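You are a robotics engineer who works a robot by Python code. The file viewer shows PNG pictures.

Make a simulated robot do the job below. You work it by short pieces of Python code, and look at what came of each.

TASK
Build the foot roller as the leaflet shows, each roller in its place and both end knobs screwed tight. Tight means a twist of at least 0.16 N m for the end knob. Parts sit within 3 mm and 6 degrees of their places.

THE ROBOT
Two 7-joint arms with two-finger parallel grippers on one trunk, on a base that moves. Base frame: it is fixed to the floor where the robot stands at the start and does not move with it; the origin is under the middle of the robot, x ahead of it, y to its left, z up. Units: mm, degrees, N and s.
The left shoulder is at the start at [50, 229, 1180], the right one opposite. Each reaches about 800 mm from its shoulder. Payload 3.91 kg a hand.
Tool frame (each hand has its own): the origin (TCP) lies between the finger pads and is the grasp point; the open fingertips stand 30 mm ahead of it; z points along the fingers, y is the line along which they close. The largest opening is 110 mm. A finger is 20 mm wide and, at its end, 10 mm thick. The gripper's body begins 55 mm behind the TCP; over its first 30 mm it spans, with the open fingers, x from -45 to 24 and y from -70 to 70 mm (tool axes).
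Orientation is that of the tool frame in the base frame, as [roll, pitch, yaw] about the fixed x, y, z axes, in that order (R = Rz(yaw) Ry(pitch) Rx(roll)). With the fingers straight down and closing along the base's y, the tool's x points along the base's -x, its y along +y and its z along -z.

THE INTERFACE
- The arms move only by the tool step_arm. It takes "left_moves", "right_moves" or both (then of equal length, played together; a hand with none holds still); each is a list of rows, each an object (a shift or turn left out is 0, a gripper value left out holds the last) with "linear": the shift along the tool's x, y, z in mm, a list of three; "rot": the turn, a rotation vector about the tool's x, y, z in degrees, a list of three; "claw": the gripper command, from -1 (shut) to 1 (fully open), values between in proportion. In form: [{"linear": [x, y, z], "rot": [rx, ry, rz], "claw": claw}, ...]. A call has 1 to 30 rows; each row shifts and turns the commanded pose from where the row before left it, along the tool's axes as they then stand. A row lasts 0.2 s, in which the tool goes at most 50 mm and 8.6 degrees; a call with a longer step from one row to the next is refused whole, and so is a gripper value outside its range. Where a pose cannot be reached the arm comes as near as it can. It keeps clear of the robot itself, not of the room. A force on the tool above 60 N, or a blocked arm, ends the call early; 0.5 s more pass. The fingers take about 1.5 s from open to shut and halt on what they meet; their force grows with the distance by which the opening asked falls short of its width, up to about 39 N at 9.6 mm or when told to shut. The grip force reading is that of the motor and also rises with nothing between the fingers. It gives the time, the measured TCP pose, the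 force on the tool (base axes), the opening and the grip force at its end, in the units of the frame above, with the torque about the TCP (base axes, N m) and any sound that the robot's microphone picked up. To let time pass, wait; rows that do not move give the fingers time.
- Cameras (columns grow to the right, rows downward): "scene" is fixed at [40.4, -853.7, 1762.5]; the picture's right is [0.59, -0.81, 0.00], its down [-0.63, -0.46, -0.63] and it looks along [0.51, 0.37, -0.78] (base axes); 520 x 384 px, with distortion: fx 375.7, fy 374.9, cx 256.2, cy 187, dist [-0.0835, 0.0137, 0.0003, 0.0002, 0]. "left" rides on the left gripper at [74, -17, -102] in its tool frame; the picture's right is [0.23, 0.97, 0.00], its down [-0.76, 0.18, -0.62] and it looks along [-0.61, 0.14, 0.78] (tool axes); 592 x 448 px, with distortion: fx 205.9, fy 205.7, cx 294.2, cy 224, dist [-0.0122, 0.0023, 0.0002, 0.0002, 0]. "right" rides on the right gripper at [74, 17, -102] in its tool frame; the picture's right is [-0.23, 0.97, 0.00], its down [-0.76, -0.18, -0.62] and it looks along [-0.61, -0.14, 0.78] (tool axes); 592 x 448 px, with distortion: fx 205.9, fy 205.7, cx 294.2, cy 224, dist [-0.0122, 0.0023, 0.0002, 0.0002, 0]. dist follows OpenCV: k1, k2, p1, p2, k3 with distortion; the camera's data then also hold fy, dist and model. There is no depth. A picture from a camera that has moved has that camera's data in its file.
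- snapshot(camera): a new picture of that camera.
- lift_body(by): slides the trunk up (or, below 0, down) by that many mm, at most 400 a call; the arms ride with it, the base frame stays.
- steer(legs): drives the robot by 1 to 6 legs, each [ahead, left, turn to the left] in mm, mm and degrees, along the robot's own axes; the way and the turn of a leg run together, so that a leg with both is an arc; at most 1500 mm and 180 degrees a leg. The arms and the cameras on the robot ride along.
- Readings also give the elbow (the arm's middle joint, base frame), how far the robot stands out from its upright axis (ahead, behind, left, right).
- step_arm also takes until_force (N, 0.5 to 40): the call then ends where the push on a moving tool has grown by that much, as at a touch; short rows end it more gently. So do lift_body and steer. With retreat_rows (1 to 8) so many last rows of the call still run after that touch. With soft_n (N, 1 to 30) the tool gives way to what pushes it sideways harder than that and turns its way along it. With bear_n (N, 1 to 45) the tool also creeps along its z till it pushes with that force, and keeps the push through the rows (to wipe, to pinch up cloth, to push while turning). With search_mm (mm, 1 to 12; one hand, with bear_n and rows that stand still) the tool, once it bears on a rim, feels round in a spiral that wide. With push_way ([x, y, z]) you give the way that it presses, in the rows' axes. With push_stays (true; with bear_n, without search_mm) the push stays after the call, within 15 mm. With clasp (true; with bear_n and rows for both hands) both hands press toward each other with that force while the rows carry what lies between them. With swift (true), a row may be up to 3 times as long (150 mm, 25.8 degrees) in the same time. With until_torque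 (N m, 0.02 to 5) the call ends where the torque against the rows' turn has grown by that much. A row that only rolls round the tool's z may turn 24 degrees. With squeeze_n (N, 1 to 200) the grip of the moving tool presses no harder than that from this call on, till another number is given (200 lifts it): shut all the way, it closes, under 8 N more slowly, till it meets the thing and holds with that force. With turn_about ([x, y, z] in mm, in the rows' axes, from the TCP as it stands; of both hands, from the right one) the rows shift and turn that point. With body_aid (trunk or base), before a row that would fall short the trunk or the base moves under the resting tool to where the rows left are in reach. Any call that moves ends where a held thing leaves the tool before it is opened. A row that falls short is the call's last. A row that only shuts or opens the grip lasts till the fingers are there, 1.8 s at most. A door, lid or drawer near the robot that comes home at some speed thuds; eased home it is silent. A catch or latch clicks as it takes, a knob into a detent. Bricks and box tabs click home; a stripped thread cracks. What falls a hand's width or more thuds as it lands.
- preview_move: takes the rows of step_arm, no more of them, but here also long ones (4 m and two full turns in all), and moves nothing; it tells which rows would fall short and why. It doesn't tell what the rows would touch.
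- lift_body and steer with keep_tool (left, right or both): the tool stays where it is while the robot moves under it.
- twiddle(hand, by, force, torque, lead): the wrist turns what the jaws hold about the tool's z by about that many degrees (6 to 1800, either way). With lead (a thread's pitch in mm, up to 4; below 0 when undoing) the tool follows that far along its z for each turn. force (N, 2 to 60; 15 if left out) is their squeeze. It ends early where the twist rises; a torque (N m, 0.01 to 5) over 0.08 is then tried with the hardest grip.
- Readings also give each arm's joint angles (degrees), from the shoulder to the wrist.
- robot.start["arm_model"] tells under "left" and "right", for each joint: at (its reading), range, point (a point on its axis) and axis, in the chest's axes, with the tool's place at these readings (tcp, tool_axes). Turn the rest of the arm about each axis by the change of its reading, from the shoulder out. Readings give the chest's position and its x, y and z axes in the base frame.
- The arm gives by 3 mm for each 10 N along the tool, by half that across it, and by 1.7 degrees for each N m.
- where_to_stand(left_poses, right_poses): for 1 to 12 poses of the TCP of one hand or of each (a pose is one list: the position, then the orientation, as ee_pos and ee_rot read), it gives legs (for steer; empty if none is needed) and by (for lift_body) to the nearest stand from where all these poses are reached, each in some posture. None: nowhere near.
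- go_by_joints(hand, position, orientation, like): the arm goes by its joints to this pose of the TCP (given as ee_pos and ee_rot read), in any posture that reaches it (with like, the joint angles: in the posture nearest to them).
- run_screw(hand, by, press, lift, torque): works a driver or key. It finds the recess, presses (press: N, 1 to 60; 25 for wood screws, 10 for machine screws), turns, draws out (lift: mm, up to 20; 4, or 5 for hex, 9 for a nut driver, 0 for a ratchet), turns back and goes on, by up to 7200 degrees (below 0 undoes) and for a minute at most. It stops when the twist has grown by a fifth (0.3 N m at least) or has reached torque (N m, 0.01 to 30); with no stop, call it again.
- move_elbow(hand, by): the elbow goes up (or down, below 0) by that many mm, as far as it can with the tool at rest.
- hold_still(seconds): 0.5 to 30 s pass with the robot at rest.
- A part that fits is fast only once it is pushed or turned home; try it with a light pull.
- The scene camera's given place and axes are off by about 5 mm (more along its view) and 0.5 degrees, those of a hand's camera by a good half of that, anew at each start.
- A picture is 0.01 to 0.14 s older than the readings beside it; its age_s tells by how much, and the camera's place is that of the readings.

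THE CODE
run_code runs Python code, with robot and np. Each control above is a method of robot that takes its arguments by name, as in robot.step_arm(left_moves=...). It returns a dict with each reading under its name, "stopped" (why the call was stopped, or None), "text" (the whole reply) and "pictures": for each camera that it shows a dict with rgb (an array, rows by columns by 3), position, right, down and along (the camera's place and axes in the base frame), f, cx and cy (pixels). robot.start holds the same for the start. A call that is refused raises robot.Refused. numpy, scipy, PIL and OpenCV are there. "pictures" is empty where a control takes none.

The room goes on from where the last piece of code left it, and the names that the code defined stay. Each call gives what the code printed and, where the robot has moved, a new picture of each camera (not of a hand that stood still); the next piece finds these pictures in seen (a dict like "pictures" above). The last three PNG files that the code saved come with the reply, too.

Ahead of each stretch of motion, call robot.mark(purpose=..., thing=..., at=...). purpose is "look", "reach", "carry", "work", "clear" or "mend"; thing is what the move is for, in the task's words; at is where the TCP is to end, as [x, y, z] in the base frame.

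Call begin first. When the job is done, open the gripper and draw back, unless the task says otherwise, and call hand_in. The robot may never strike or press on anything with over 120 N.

Request:
begin()

```text
The code runs in /workdir/runs/start0.
time: 0.0
left_ee_pos: [413.9, -54.7, 1135.6]
left_ee_rot: [180.0, -0.1, -179.9]
left_ft_force: [0.6, 0.3, -0.1]
left_ft_torque: [-0.02, -0.03, 0.02]
left_width: 110.2
left_grip_force: 0.0
left_joint angles: [120.7, 4.0, -100.9, 83.1, -58.6, 86.2, -104.9]
left_elbow: [316.6, 229.0, 1334.9]
right_ee_pos: [259.9, -325.7, 1223.1]
right_ee_rot: [180.0, -0.1, 179.9]
right_ft_force: [-0.8, -0.5, -0.7]
right_ft_torque: [0.0, 0.0, 0.0]
right_width: 110.2
right_grip_force: 0.1
right_joint angles: [16.6, 119.5, 19.6, 122.6, -44.9, 102.0, -141.6]
right_elbow: [23.6, -495.0, 1335.7]
trunk travel left (down, up): [-400.0, 103.0]
robot x, y, heading: [0.0, 0.3, 0.1]
stands out: [458.0, 295.0, 295.0, 570.0]
chest position: [0.6, -0.3, 1178.9]
chest axes: [[1.0, 0.0, 0.0], [0.0, 1.0, 0.0], [0.0, 0.0, 1.0]]
at 0 s; pictures: scene, right, left
```

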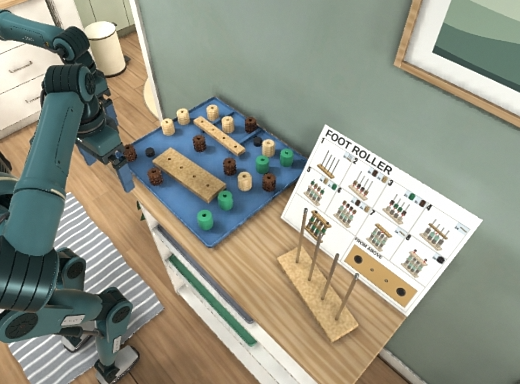

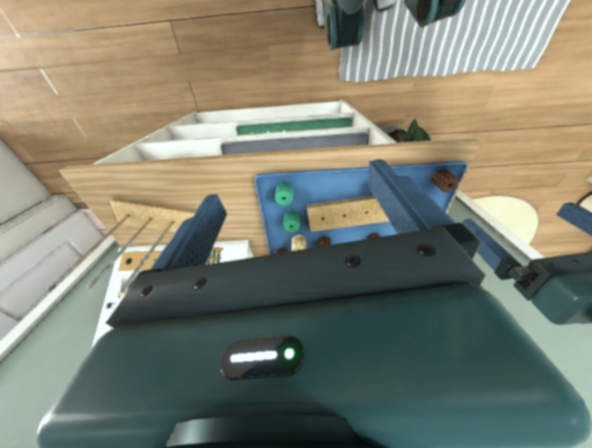

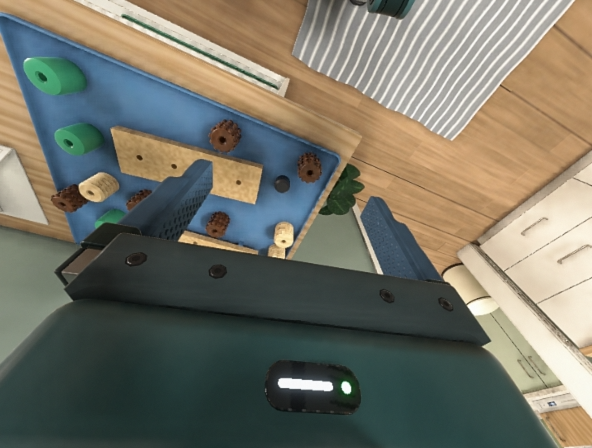

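```python
import numpy as np, cv2
from PIL import Image
S=robot.start
print(S.keys())
for k,v in S['pictures'].items():
    print(k,{a:(b if a!='rgb' else b.shape) for a,b in v.items()})
print(S['arm_model'])
def crop(p,x0,y0,x1,y1,s,name):
    im=Image.fromarray(p['rgb'][y0:y1,x0:x1]).resize(((x1-x0)*s,(y1-y0)*s),Image.BICUBIC); im.save(name)
sc=S['pictures']['scene']
crop(sc,270,110,490,350,5,'a.png')
crop(sc,110,85,320,260,6,'b.png')
```

```text
dict_keys(['stopped', 'text', 'time', 'left_ee_pos', 'left_ee_rot', 'left_ft_force', 'left_ft_torque', 'left_width', 'left_grip_force', 'left_joint angles', 'left_elbow', 'right_ee_pos', 'right_ee_rot', 'right_ft_force', 'right_ft_torque', 'right_width', 'right_grip_force', 'right_joint angles', 'right_elbow', 'trunk travel left (down, up)', 'robot x, y, heading', 'stands out', 'chest position', 'chest axes', 'pictures', 'arm_model'])
scene {'position': array([  40.4, -853.7, 1762.5]), 'right': array([ 0.591 , -0.8067,  0.    ]), 'down': array([-0.626 , -0.4587, -0.6306]), 'along': array([ 0.5087,  0.3727, -0.7761]), 'f': 375.7, 'cx': 256.2, 'cy': 187.0, 'fy': 374.9, 'dist': array([-0.0835,  0.0137,  0.0003,  0.0002,  0.    ]), 'model': 'radial', 'age_s': 0.108, 'rgb': (384, 520, 3)}
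right {'position': array([ 183.6, -308.4, 1325.9]), 'right': array([2.270e-01, 9.739e-01, 1.000e-04]), 'down': array([ 0.7612, -0.1775,  0.6238]), 'along': array([ 0.6076, -0.1415, -0.7815]), 'f': 205.9, 'cx': 294.2, 'cy': 224.0, 'fy': 205.7, 'dist': array([-0.0122,  0.0023,  0.0002,  0.0002,  0.    ]), 'model': 'radial', 'age_s': 0.044, 'rgb': (448, 592, 3)}
left {'position': array([ 339.6,  -69.2, 1236.1]), 'right': array([-0.227 ,  0.9739,  0.0011]), 'down': array([0.7615, 0.1768, 0.6236]), 'along': array([ 0.6071,  0.1425, -0.7818]), 'f': 205.9, 'cx': 294.2, 'cy': 224.0, 'fy': 205.7, 'dist': array([-0.0122,  0.0023,  0.0002,  0.0002,  0.    ]), 'model': 'radial', 'age_s': 0.022, 'rgb': (448, 592, 3)}
{'left': {'at': [120.66, 3.98, -100.9, 83.09, -58.56, 86.23, -104.93], 'range': [[-66.0, 170.0], [-23.0, 147.0], [-147.0, 147.0], [2.0, 144.0], [-164.0, 164.0], [-115.0, 115.0], [-172.0, 172.0]], 'point': [[50.0, 164.6, 0.0], [50.0, 229.0, 0.0], [129.8, 235.5, 47.3], [319.1, 230.9, 155.2], [360.5, 142.1, 159.3], [413.0, -54.5, 145.9], [413.0, -54.6, 90.9]], 'axis': [[0.0, -1.0, 0.0], [-0.51, 0.0, 0.8602], [-0.8581, -0.0695, -0.5088], [0.4895, 0.1886, -0.8514], [-0.2572, 0.9641, 0.0657], [0.9662, 0.2578, 0.0], [0.0, 0.0002, 1.0]], 'slides': [False, False, False, False, False, False, False], 'tcp': [413.0, -54.6, -44.1], 'tool_axes': [[-1.0, -0.0001, 0.0], [-0.0001, 1.0, -0.0002], [0.0, -0.0002, -1.0]]}, 'right': {'at': [16.6, 119.49, 19.58, 122.62, -44.88, 101.97, -141.56], 'range': [[-66.0, 170.0], [-23.0, 147.0], [-147.0, 147.0], [2.0, 144.0], [-164.0, 164.0], [-115.0, 115.0], [-172.0, 172.0]], 'point': [[50.0, -164.6, 0.0], [50.0, -229.0, 0.0], [36.9, -310.0, 43.9], [22.8, -495.5, 157.2], [102.8, -450.0, 191.0], [259.1, -326.0, 233.5], [259.1, -326.0, 178.5]], 'axis':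 [[0.0, -1.0, 0.0], [-0.9583, 0.0, -0.2857], [-0.1407, -0.8705, 0.4717], [-0.5555, 0.4638, 0.6901], [0.7661, 0.6082, 0.2079], [-0.6218, 0.7832, -0.0001], [0.0004, 0.0002, -1.0]], 'slides': [False, False, False, False, False, False, False], 'tcp': [259.2, -325.9, 43.5], 'tool_axes': [[-1.0, -0.0002, -0.0004], [-0.0002, 1.0, 0.0002], [0.0004, 0.0002, -1.0]]}}
at 0 s; pictures: a.png, b.png
```

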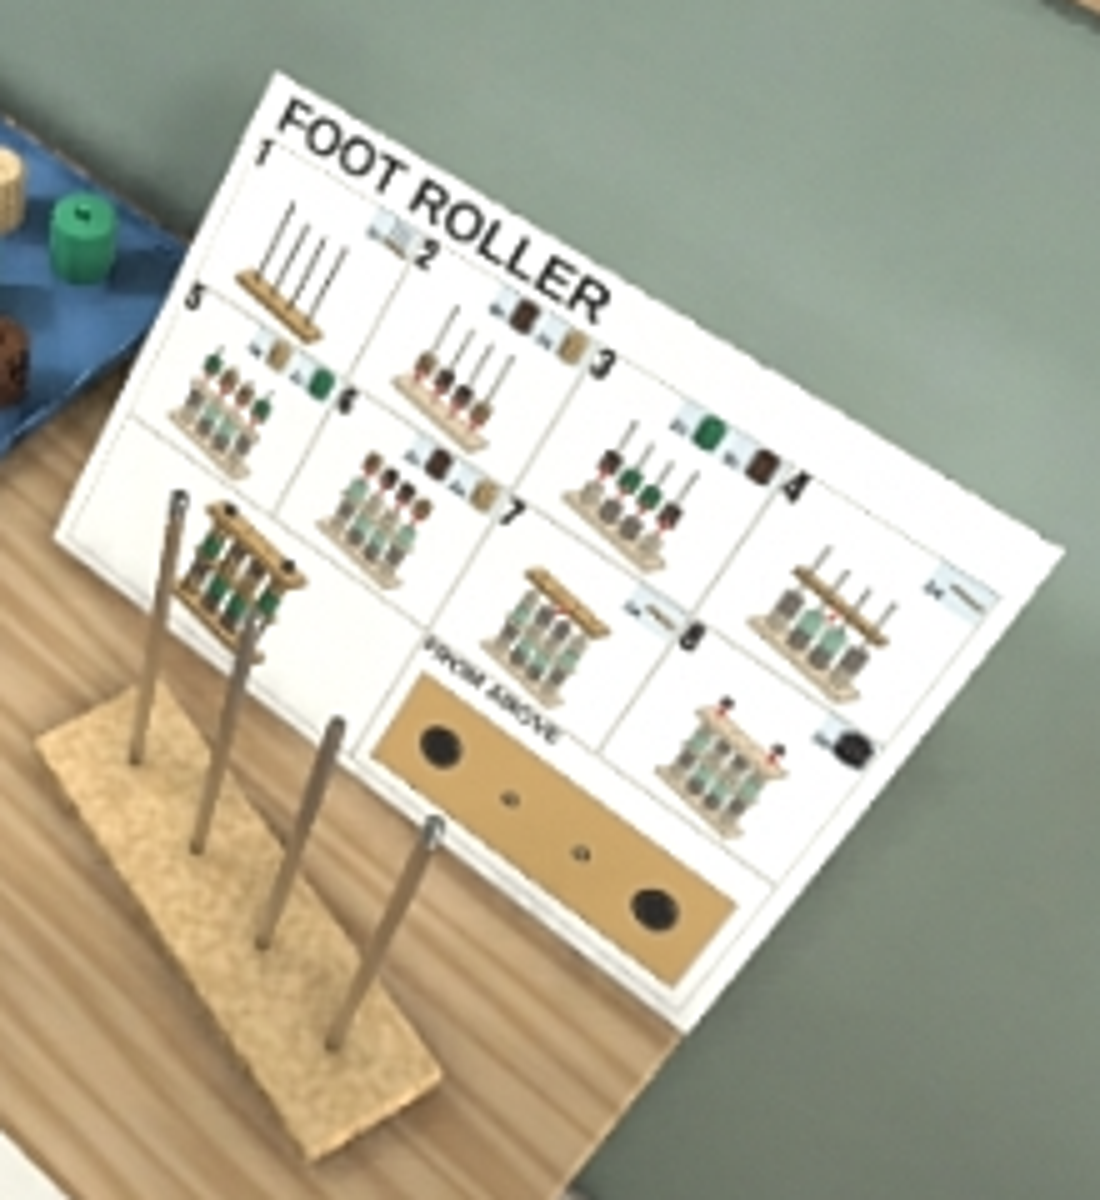

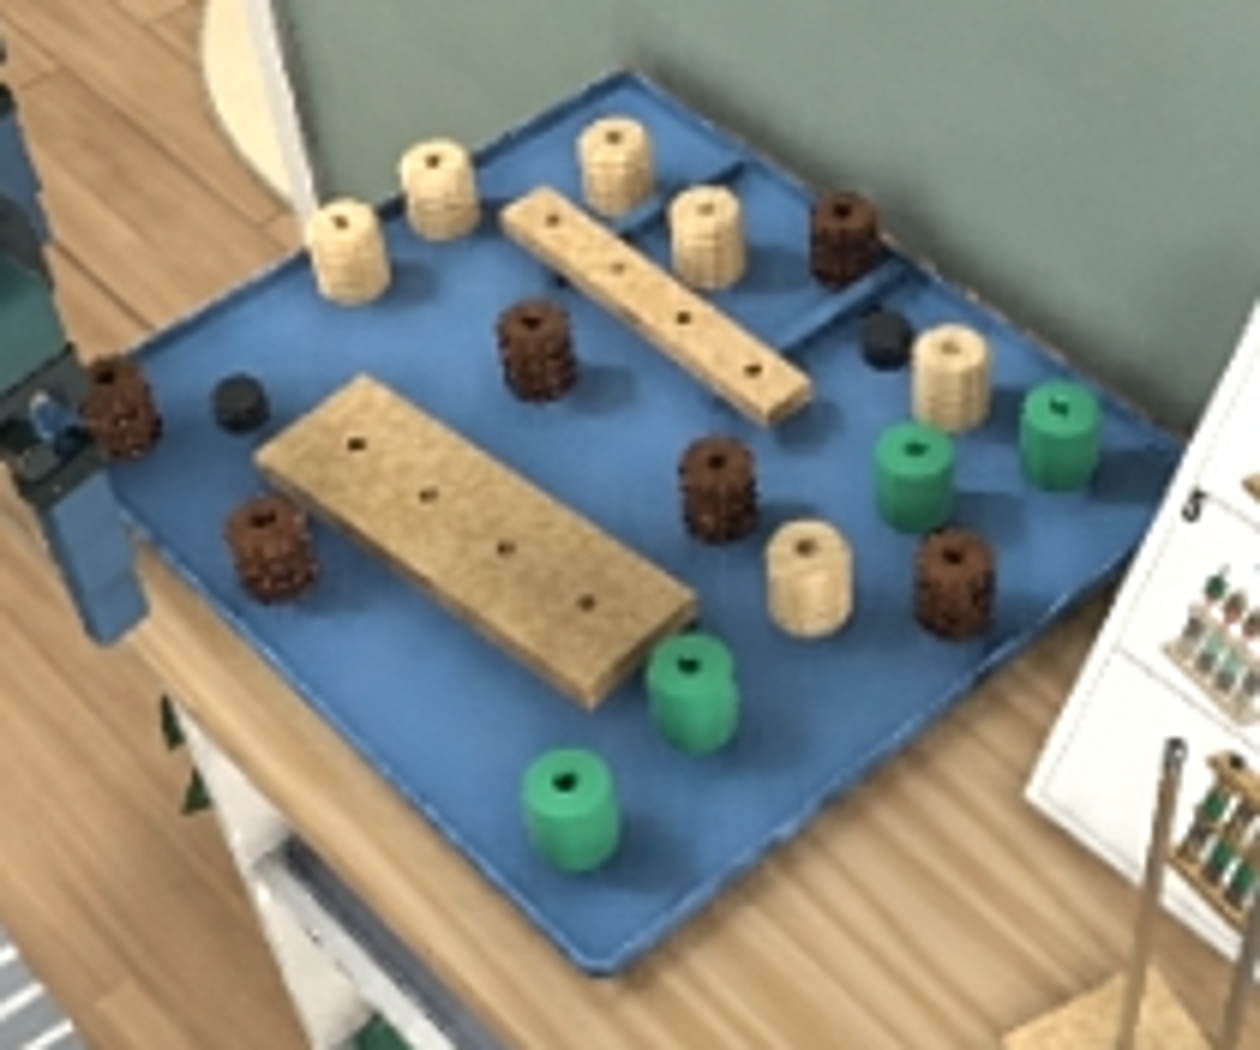

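```python
def avg(cam,n=8):
    acc=None
    for i in range(n):
        r=robot.snapshot(camera=cam); p=r['pictures'][cam]
        a=p['rgb'].astype(np.float32)
        acc=a if acc is None else acc+a
    p=dict(p); p['rgb']=np.clip(acc/n+.5,0,255).astype(np.uint8); return p
sc=avg('scene',10); L0=avg('left',4); R0=avg('right',4)
def crop(p,x0,y0,x1,y1,s,name):
    im=Image.fromarray(p['rgb'][y0:y1,x0:x1]).resize(((x1-x0)*s,(y1-y0)*s),Image.LANCZOS); im.save(name)
crop(sc,295,140,425,270,9,'a.png')
crop(L0,0,0,380,290,4,'b.png')
crop(R0,50,120,500,350,3,'c.png')
print(robot.snapshot(camera='scene')['text'])
```

```text
taken
at 0 s; pictures: a.png, b.png, c.png
```

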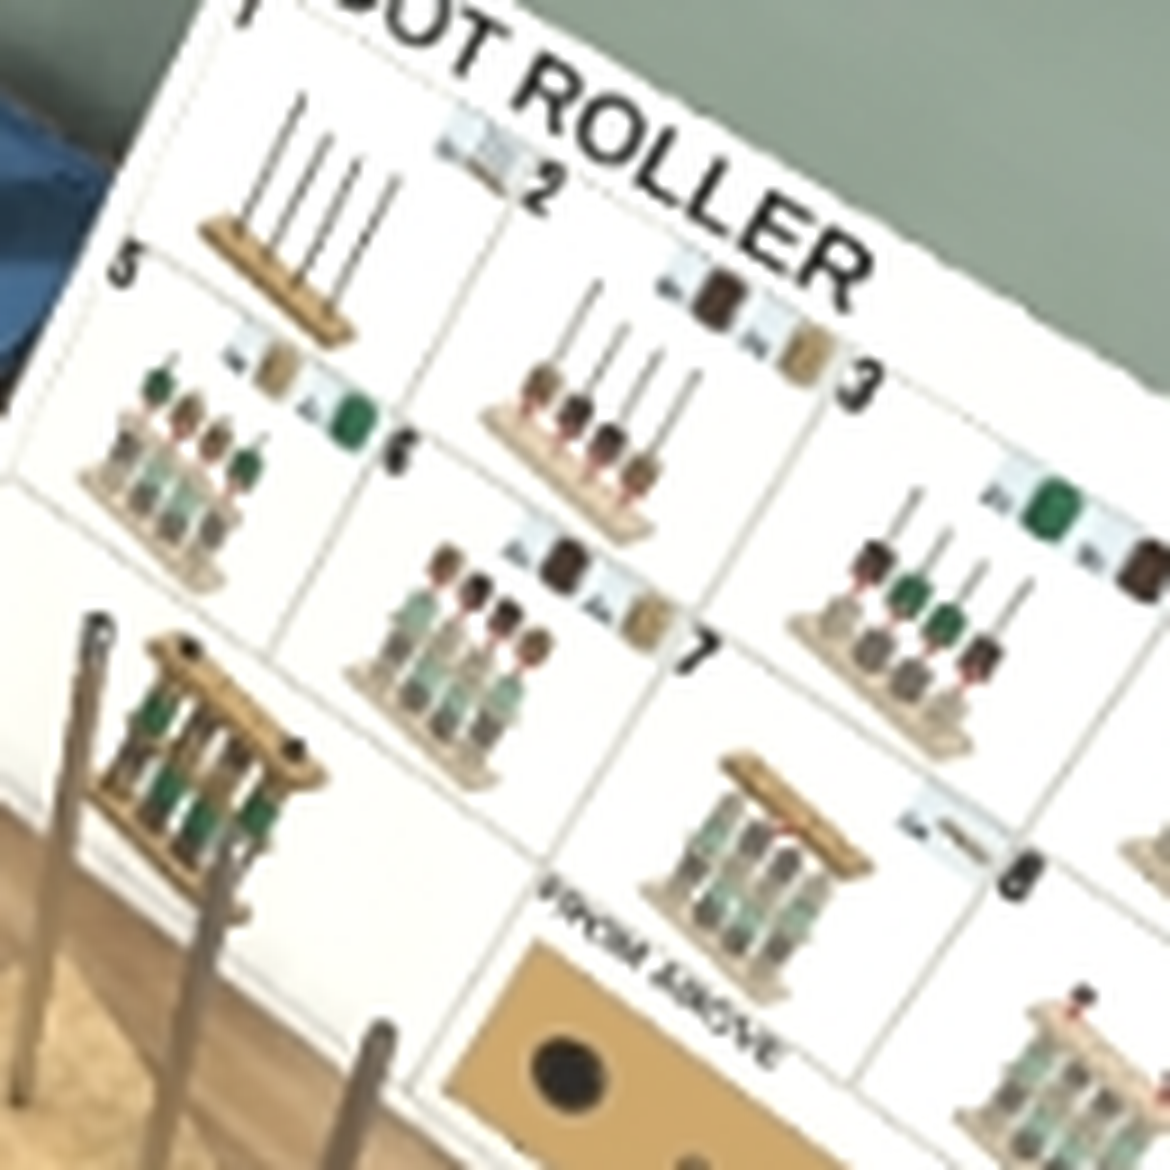

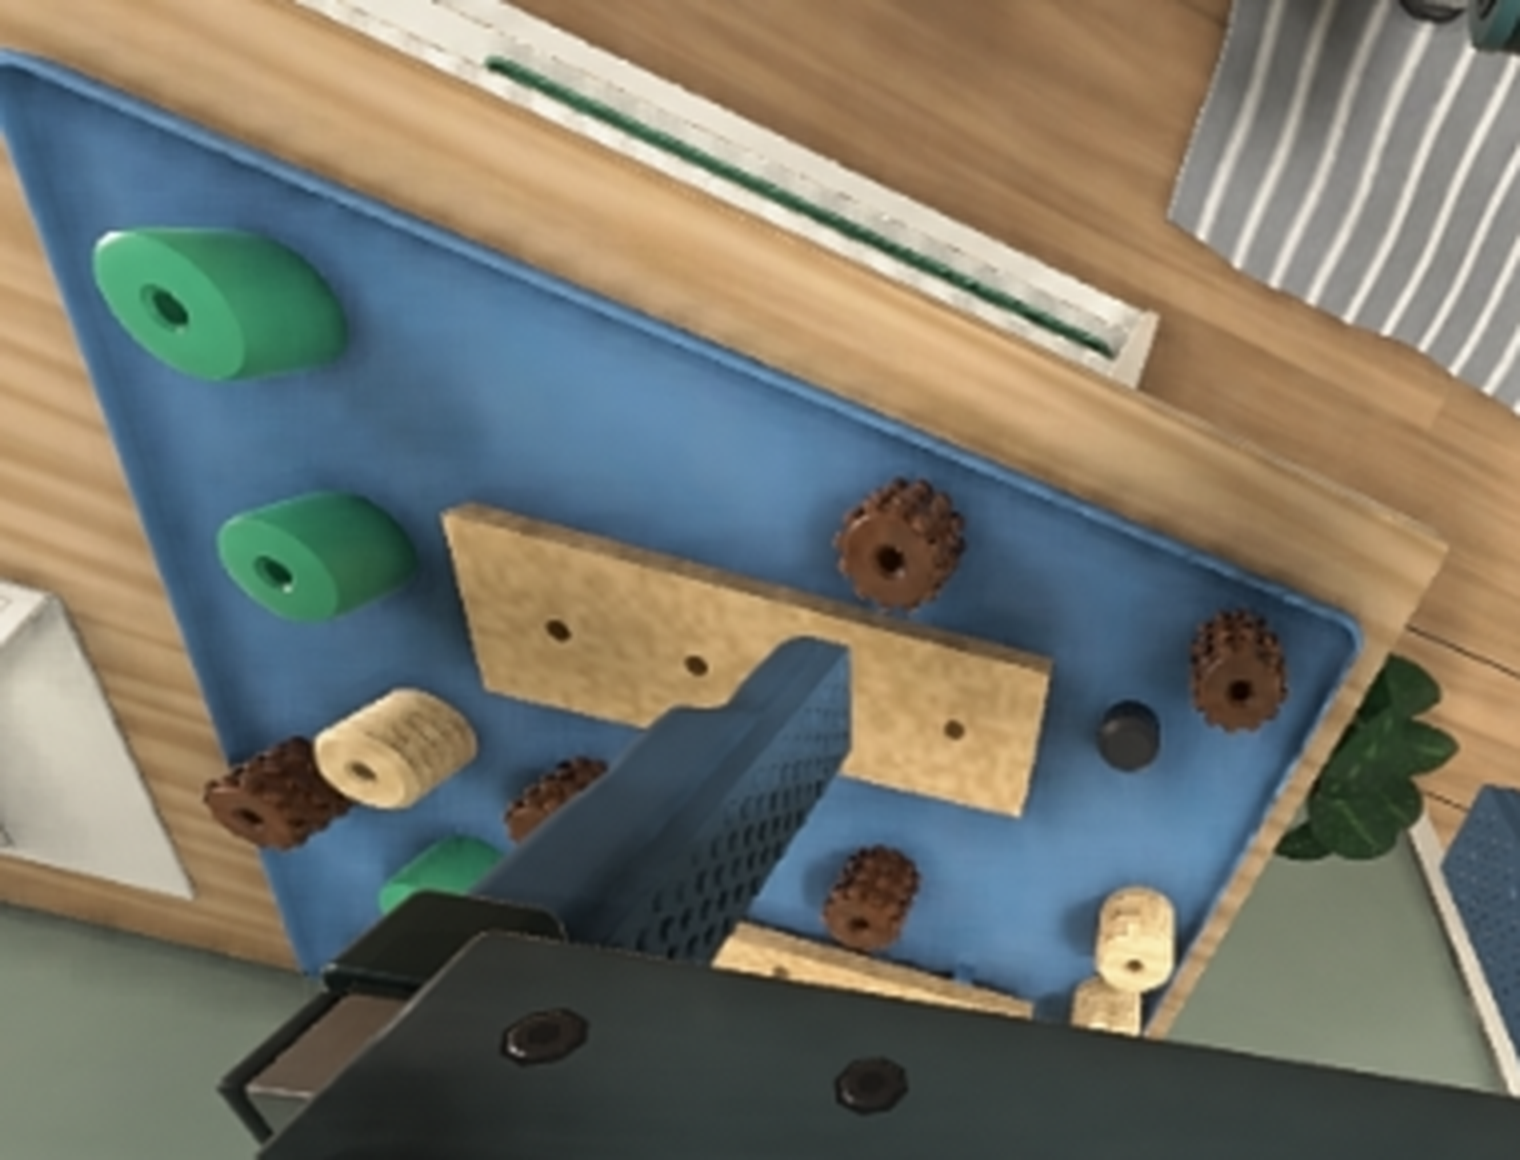

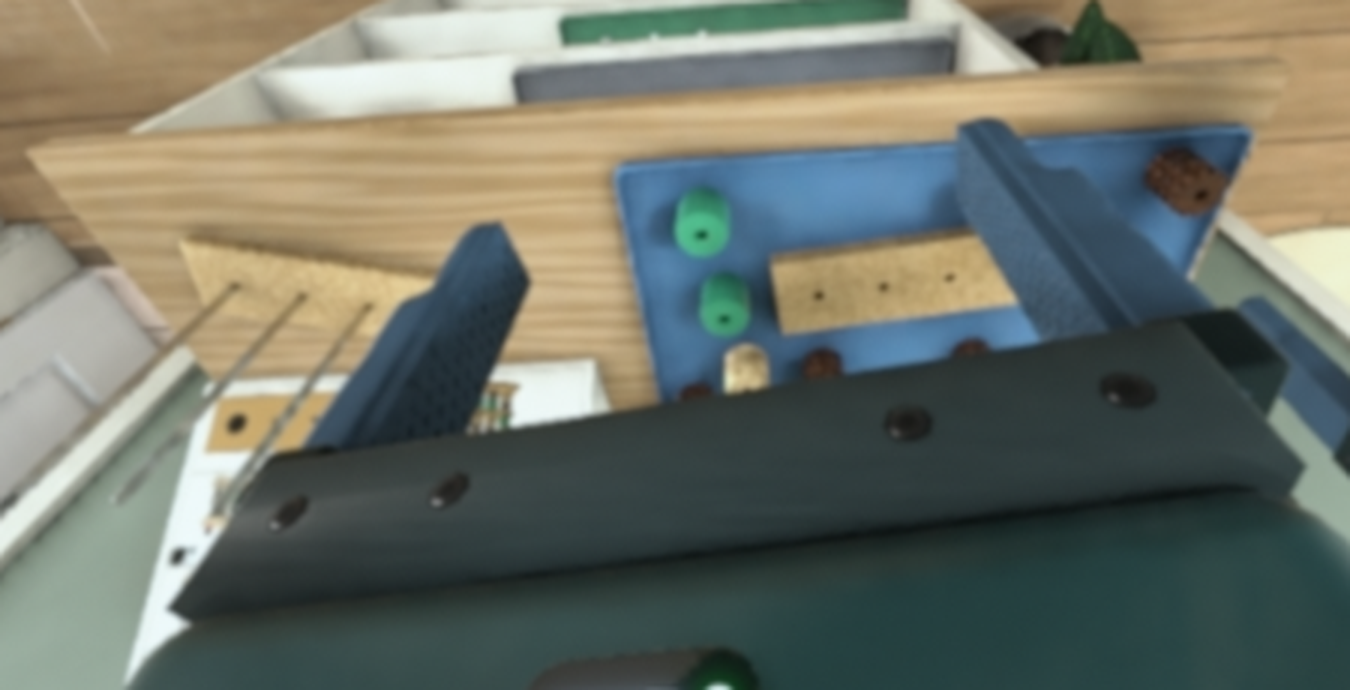

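```python
from scipy.spatial.transform import Rotation as Rot
from scipy.optimize import least_squares
def Kof(p): return np.array([[p['f'],0,p['cx']],[0,p['fy'],p['cy']],[0,0,1.]])
def Rc(p):
    M=np.array([p['right'],p['down'],p['along']],float); U,_,V=np.linalg.svd(M); return U@V
def ray(p,uv):
    x=cv2.undistortPoints(np.array([[uv]],float),Kof(p),np.array(p['dist'],float))[0,0]
    d=Rc(p).T@np.array([x[0],x[1],1]); return np.array(p['position'],float),d/np.linalg.norm(d)
def proj(p,X):
    X=np.atleast_2d(np.array(X,float)); c=(X-p['position'])@Rc(p).T
    x=c[:,0]/c[:,2]; y=c[:,1]/c[:,2]; k1,k2,p1,p2,k3=p['dist']; r2=x*x+y*y
    g=1+k1*r2+k2*r2*r2+k3*r2**3
    xd=x*g+2*p1*x*y+p2*(r2+2*x*x); yd=y*g+p1*(r2+2*y*y)+2*p2*x*y
    o=np.stack([p['f']*xd+p['cx'],p['fy']*yd+p['cy']],1)
    return o[0] if len(o)==1 else o
def onz(p,uv,z):
    o,d=ray(p,uv); return o+d*(z-o[2])/d[2]
def tri(obs):
    A=np.zeros((3,3));b=np.zeros(3)
    for p,uv in obs:
        o,d=ray(p,uv); M=np.eye(3)-np.outer(d,d); A+=M;b+=M@o
    X=np.linalg.solve(A,b)
    return X,[np.round(proj(p,X)-uv,1) for p,uv in obs]
def un(uv,x0,y0,s): return np.array([x0+(uv[0]+.5)/s-.5,y0+(uv[1]+.5)/s-.5])
np.set_printoptions(precision=1,suppress=True,linewidth=160)
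sB=lambda *uv:un(uv,110,85,6); lB=lambda *uv:un(uv,0,0,4); rB=lambda *uv:un(uv,50,120,3); sA=lambda *uv:un(uv,270,110,5)
F={'g1':[(sc,sB(565,782)),(L0,lB(167,308)),(R0,rB(701,235))],
'g2':[(sc,sB(688,665)),(L0,lB(274,572)),(R0,rB(724,319))],
'n1':[(sc,sB(806,546)),(L0,lB(362,770))],
'b1':[(sc,sB(953,555)),(L0,lB(250,818))],
'bfront':[(sc,sB(262,519)),(L0,lB(889,561))],
'bleft':[(sc,sB(106,376)),(L0,lB(1239,690)),(R0,rB(1201,195))],
'bmid':[(sc,sB(531,321)),(L0,lB(859,923))],
'nleft':[(sc,sB(341,221)),(L0,lB(1134,966))],
'p0':[(sc,sB(587,602)),(L0,lB(558,630)),(R0,rB(818,296))],
'p1':[(sc,sB(506,548)),(L0,lB(696,665)),(R0,rB(884,287))],
'p2':[(sc,sB(429,495)),(R0,rB(949,278))],
'p3':[(sc,sB(357,443)),(L0,lB(954,730))],
'knob':[(sc,sB(240,393)),(L0,lB(1128,745))],
'rb3':[(sc,sA(332,1047)),(R0,rB(235,287))],
'rb2':[(sc,sA(262,946)),(R0,rB(302,297))],
'rb1':[(sc,sA(197,851)),(R0,rB(369,308))],
'rt3':[(sc,sA(436,822)),(R0,rB(117,500))],
'basec':[(sc,sA(313,1160)),(R0,rB(180,241))],
'tablec':[(sc,np.array([133,188.])),(L0,lB(1445,547)),(R0,rB(1285,60))],
}
for k,v in F.items(): print(k,*tri(v))
crop(sc,270,195,380,350,8,'a.png')
crop(R0,70,180,230,330,7,'c.png')
```

```text
g1 [ 429.  -388.7  909.4] [array([-0.3,  1.6]), array([-1.6,  0.3]), array([1.3, 1.1])]
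g2 [ 515.8 -391.3  909.2] [array([-0.1,  1.4]), array([-1.1,  0.3]), array([1.1, 0.9])]
n1 [ 608.9 -389.8  909.9] [array([-0.5,  1.1]), array([-0.1,  1.9])]
b1 [ 648.8 -452.   909.8] [array([-0.3,  0.7]), array([-0.1,  1.3])]
bfront [ 460.2 -155.5  911.1] [array([-0.7,  0.8]), array([-0.5,  2.1])]
bleft [482.4  -9.8 906.1] [array([-0.5,  1.7]), array([-0.6,  1.5]), array([1.2, 1.1])]
bmid [ 651.8 -168.3  908.5] [array([-0.2,  0.7]), array([-0. ,  1.2])]
nleft [651.8 -21.1 905.8] [array([-0.2,  0.7]), array([0. , 1.1])]
p0 [ 533.2 -307.9  878.7] [array([-0.3,  1.6]), array([-0.7,  0.7]), array([1.1, 0.9])]
p1 [ 536.6 -249.3  878.4] [array([-0.3,  1.3]), array([-0.4,  0.7]), array([0.8, 0.9])]
p2 [ 539.1 -192.8  880.6] [array([-0.2,  1.2]), array([0.7, 1.3])]
p3 [ 544.9 -132.   879.5] [array([-0.5,  0.9]), array([-0.3,  1.7])]
knob [535.6 -49.1 876.4] [array([-0.6,  0.8]), array([-0.4,  1.7])]
rb3 [ 402.5 -822.7  877.8] [array([-0.4,  0.8]), array([0.4, 0.8])]
rb2 [ 426.4 -769.8  878.4] [array([-0.4,  0.9]), array([0.4, 0.8])]
rb1 [ 451.6 -717.3  878.1] [array([-0.3,  0.7]), array([0.3, 0.7])]
rt3 [ 440.5 -816.8 1068.4] [array([ 1.1, -3.3]), array([-1.6, -3. ])]
basec [ 352.4 -841.5  871.5] [array([-0.6,  1. ]), array([0.5, 1. ])]
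tablec [478.5 135.4 658.7] [array([-15. ,  -9.1]), array([-6. ,  8.4]), array([-24. ,  -2.2])]
at 0 s; pictures: a.png, c.png
```

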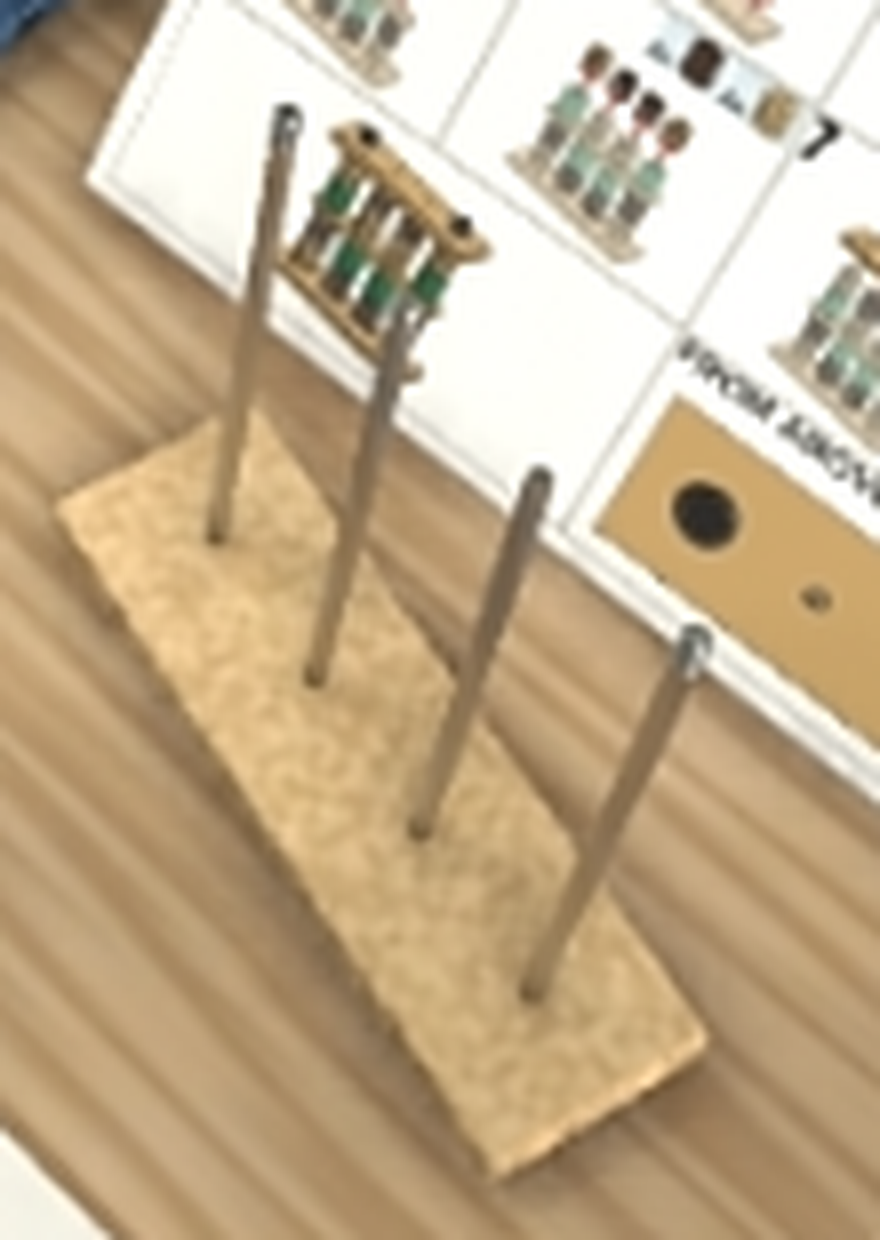

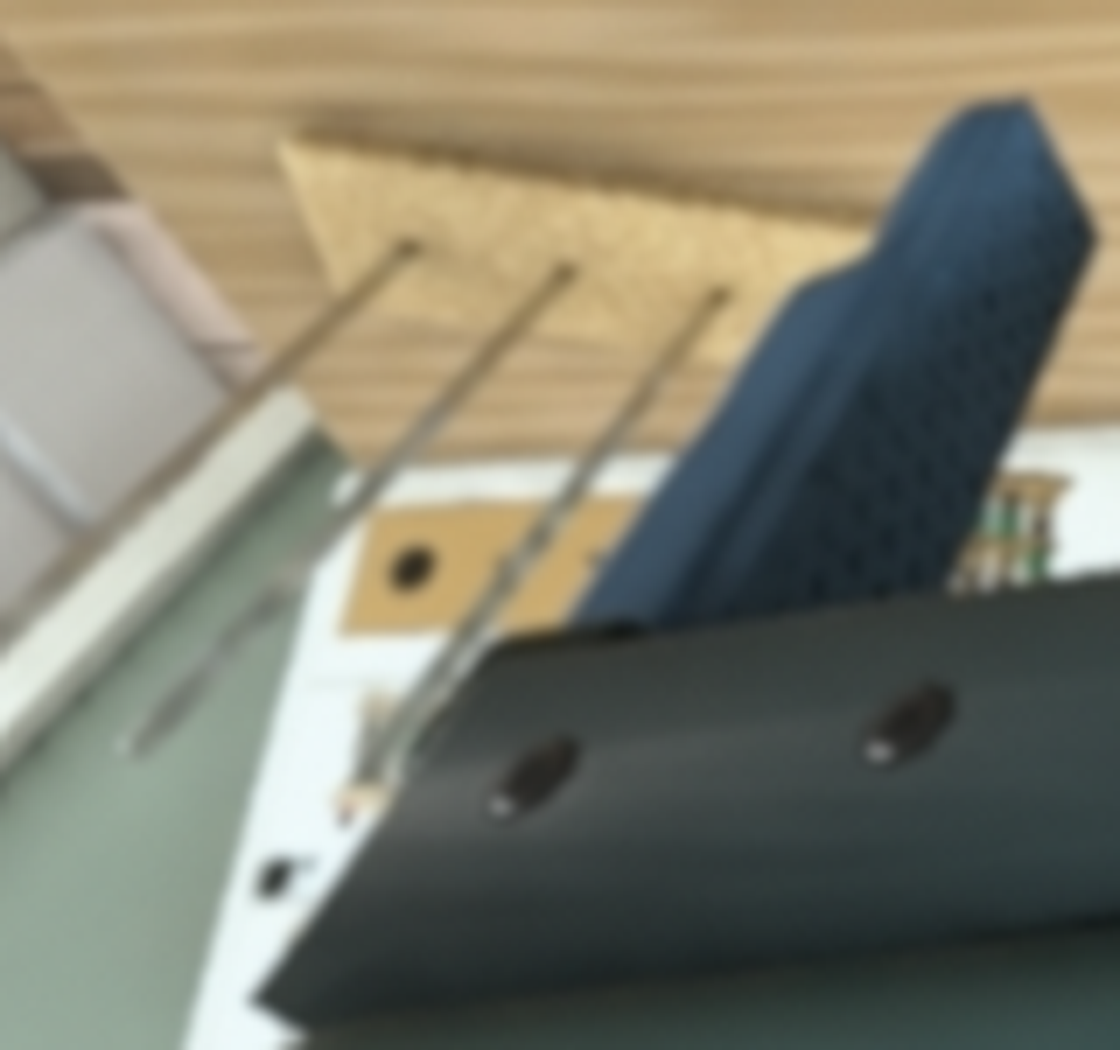

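```python
rolpx={'g1':(565,782),'g2':(688,665),'g3':(915,449),'g4':(1060,406),
'n1':(806,546),'n2':(950,347),'n3':(706,208),'n4':(614,137),'n5':(433,161),'n6':(341,221),
'b1':(953,555),'b2':(716,460),'b3':(531,321),'b4':(262,519),'b5':(106,376),'b6':(842,210)}
for k,v in rolpx.items(): print(k,onz(sc,sB(*v),909))
for v in [(553,219),(618,268),(684,318),(753,371)]: print('bar',onz(sc,sB(*v),885))
for v in [(501,211),(541,185),(812,383),(773,412)]: print('barc',onz(sc,sB(*v),885))
for v in [(255,455),(364,375),(697,598),(592,690)]: print('platec',onz(sc,sB(*v),879))
for v in [(240,393),(887,330)]: print('knob',onz(sc,sB(*v),878))
for v in [(600,970),(625,70),(1190,450),(110,490)]: print('tray',onz(sc,sB(*v),872))
sC=lambda *uv:un(uv,270,195,8)
rb=[onz(sc,sC(*v),877) for v in [(216,538),(315,680),(420,832),(532,993)]]
print(np.array(rb))
for b,v in zip(rb,[(288,115),(408,295),(540,478),(696,640)]):
    o,d=ray(sc,sC(*v)); t=((b-o)[:2]@d[:2])/(d[:2]@d[:2]); print('top',o+t*d)
for v in [(57,503),(250,400),(708,1037),(497,1172)]: print('basec',onz(sc,sC(*v),877))
for v in [(55,540),(688,1033)]: print('leaf bottom',onz(sc,sA(*v),862))
for v in [(133,192),(337,383),(407,317),(215,95)]: print('table',onz(sc,np.array(v,float),862))
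rC=lambda *uv:un(uv,70,180,7)
print(tri([(sc,sA(853,748)),(R0,rC(273,878))]), tri([(sc,sA(655,910)),(R0,rC(412,568))]), tri([(sc,sC(540,478)),(R0,rC(130,745))]))
```

```text
g1 [ 433.7 -385.7  909. ]
g2 [ 520.3 -388.2  909. ]
g3 [ 700.2 -393.   909. ]
g4 [ 770.9 -436.6  909. ]
n1 [ 613.7 -387.9  909. ]
n2 [ 773.  -364.1  909. ]
n3 [ 784.  -185.3  909. ]
n4 [ 801.7 -100.5  909. ]
n5 [722.4 -28.2 909. ]
n6 [652.4 -22.2 909. ]
b1 [ 652.3 -450.7  909. ]
b2 [ 633.  -314.6  909. ]
b3 [ 654.4 -167.   909. ]
b4 [ 464.7 -153.2  909. ]
b5 [487.   -8.2 909. ]
b6 [ 828.6 -249.4  909. ]
bar [744.3 -99.7 885. ]
bar [ 734.3 -158.6  885. ]
bar [ 724.4 -216.   885. ]
bar [ 714.  -273.7  885. ]
barc [731.7 -69.9 885. ]
barc [763.2 -73.3 885. ]
barc [ 725.8 -305.6  885. ]
barc [ 695.7 -302.   885. ]
platec [509.9 -91.6 879. ]
platec [588.7 -96.4 879. ]
platec [ 573.4 -348.1  879. ]
platec [ 497.1 -343.5  879. ]
knob [538.5 -49.2 878. ]
knob [ 789.8 -309.7  878. ]
tray [ 381.8 -446.7  872. ]
tray [890.1 -29.5 872. ]
tray [ 816.5 -493.7  872. ]
tray [448.9 -40.3 872. ]
[[ 479.  -663.6  877. ]
 [ 454.9 -716.3  877. ]
 [ 430.4 -769.2  877. ]
 [ 406.  -822.3  877. ]]
top [ 478.6 -662.7 1114.4]
top [ 454.5 -715.  1104.8]
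top [ 430.1 -768.  1100.1]
top [ 405.9 -820.9 1113.1]
basec [ 459.  -614.1  877. ]
basec [ 529.9 -644.8  877. ]
basec [ 424.7 -871.6  877. ]
basec [ 353.6 -840.   877. ]
leaf bottom [ 580.1 -546.   862. ]
leaf bottom [ 519.3 -962.7  862. ]
table [ 390.1 -126.6  862. ]
table [ 285.3 -895.4  862. ]
table [ 517.1 -963.1  862. ]
table [908.6 -19.  862. ]
(array([ 602. , -955.7, 1013.6]), [array([-0.5,  1.9]), array([0.6, 1.4])]) (array([ 542.7, -920.3,  902.1]), [array([-0.5,  1.4]), array([0.5, 1. ])]) (array([ 425.9, -768.9, 1097.4]), [array([-0.9,  2.4]), array([1.2, 2.4])])
at 0 s; pictures: none, as the robot has not moved
```

```python
import time
crop(sc,0,0,170,384,4,'a.png')
crop(sc,50,70,160,210,8,'b.png')
crop(R0,0,0,592,448,2,'c.png')
for uv in [(345,45),(430,22),(325,20)]: print('foot',onz(R0,np.array(uv,float),30))
for uv in [(0,140),(60,200),(105,235),(0,350),(0,0),(100,0),(50,100)]: print('floor',onz(R0,np.array(uv,float),0))
for uv in [(197,112),(343,100)]: print('cab foot',onz(R0,np.array(uv,float),0))
print(proj(sc,[[414,-55,1136],[414,-55,1106],[340,-69,1236],[414,-55,1191],[414,-55,1271],[414,-55,1326],[184,-308,1326],[260,-326,1223]]))
```

```text
foot [179.4 -58.3  30. ]
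foot [185.2 325.1  30. ]
foot [  72.  -139.5   30. ]
floor [  134.2 -2197.4     0. ]
floor [  580.  -2234.4     0. ]
floor [  959.8 -2177.2     0. ]
floor [ 2715.  -5925.8     0. ]
floor [ -325.3 -1532.9     0. ]
floor [ -224.5 -1100.1     0. ]
floor [   33.  -1682.5     0. ]
cab foot [ 281.1 -906.7    0. ]
cab foot [412.8 -82.1   0. ]
[[ 96.  109.6]
 [ 99.5 118.2]
 [ 61.1  95. ]
 [ 89.2  92.6]
 [ 78.3  65.3]
 [ 70.1  44.5]
 [ 45.2 148.6]
 [105.4 167. ]]
at 0 s; pictures: a.png, b.png, c.png
```

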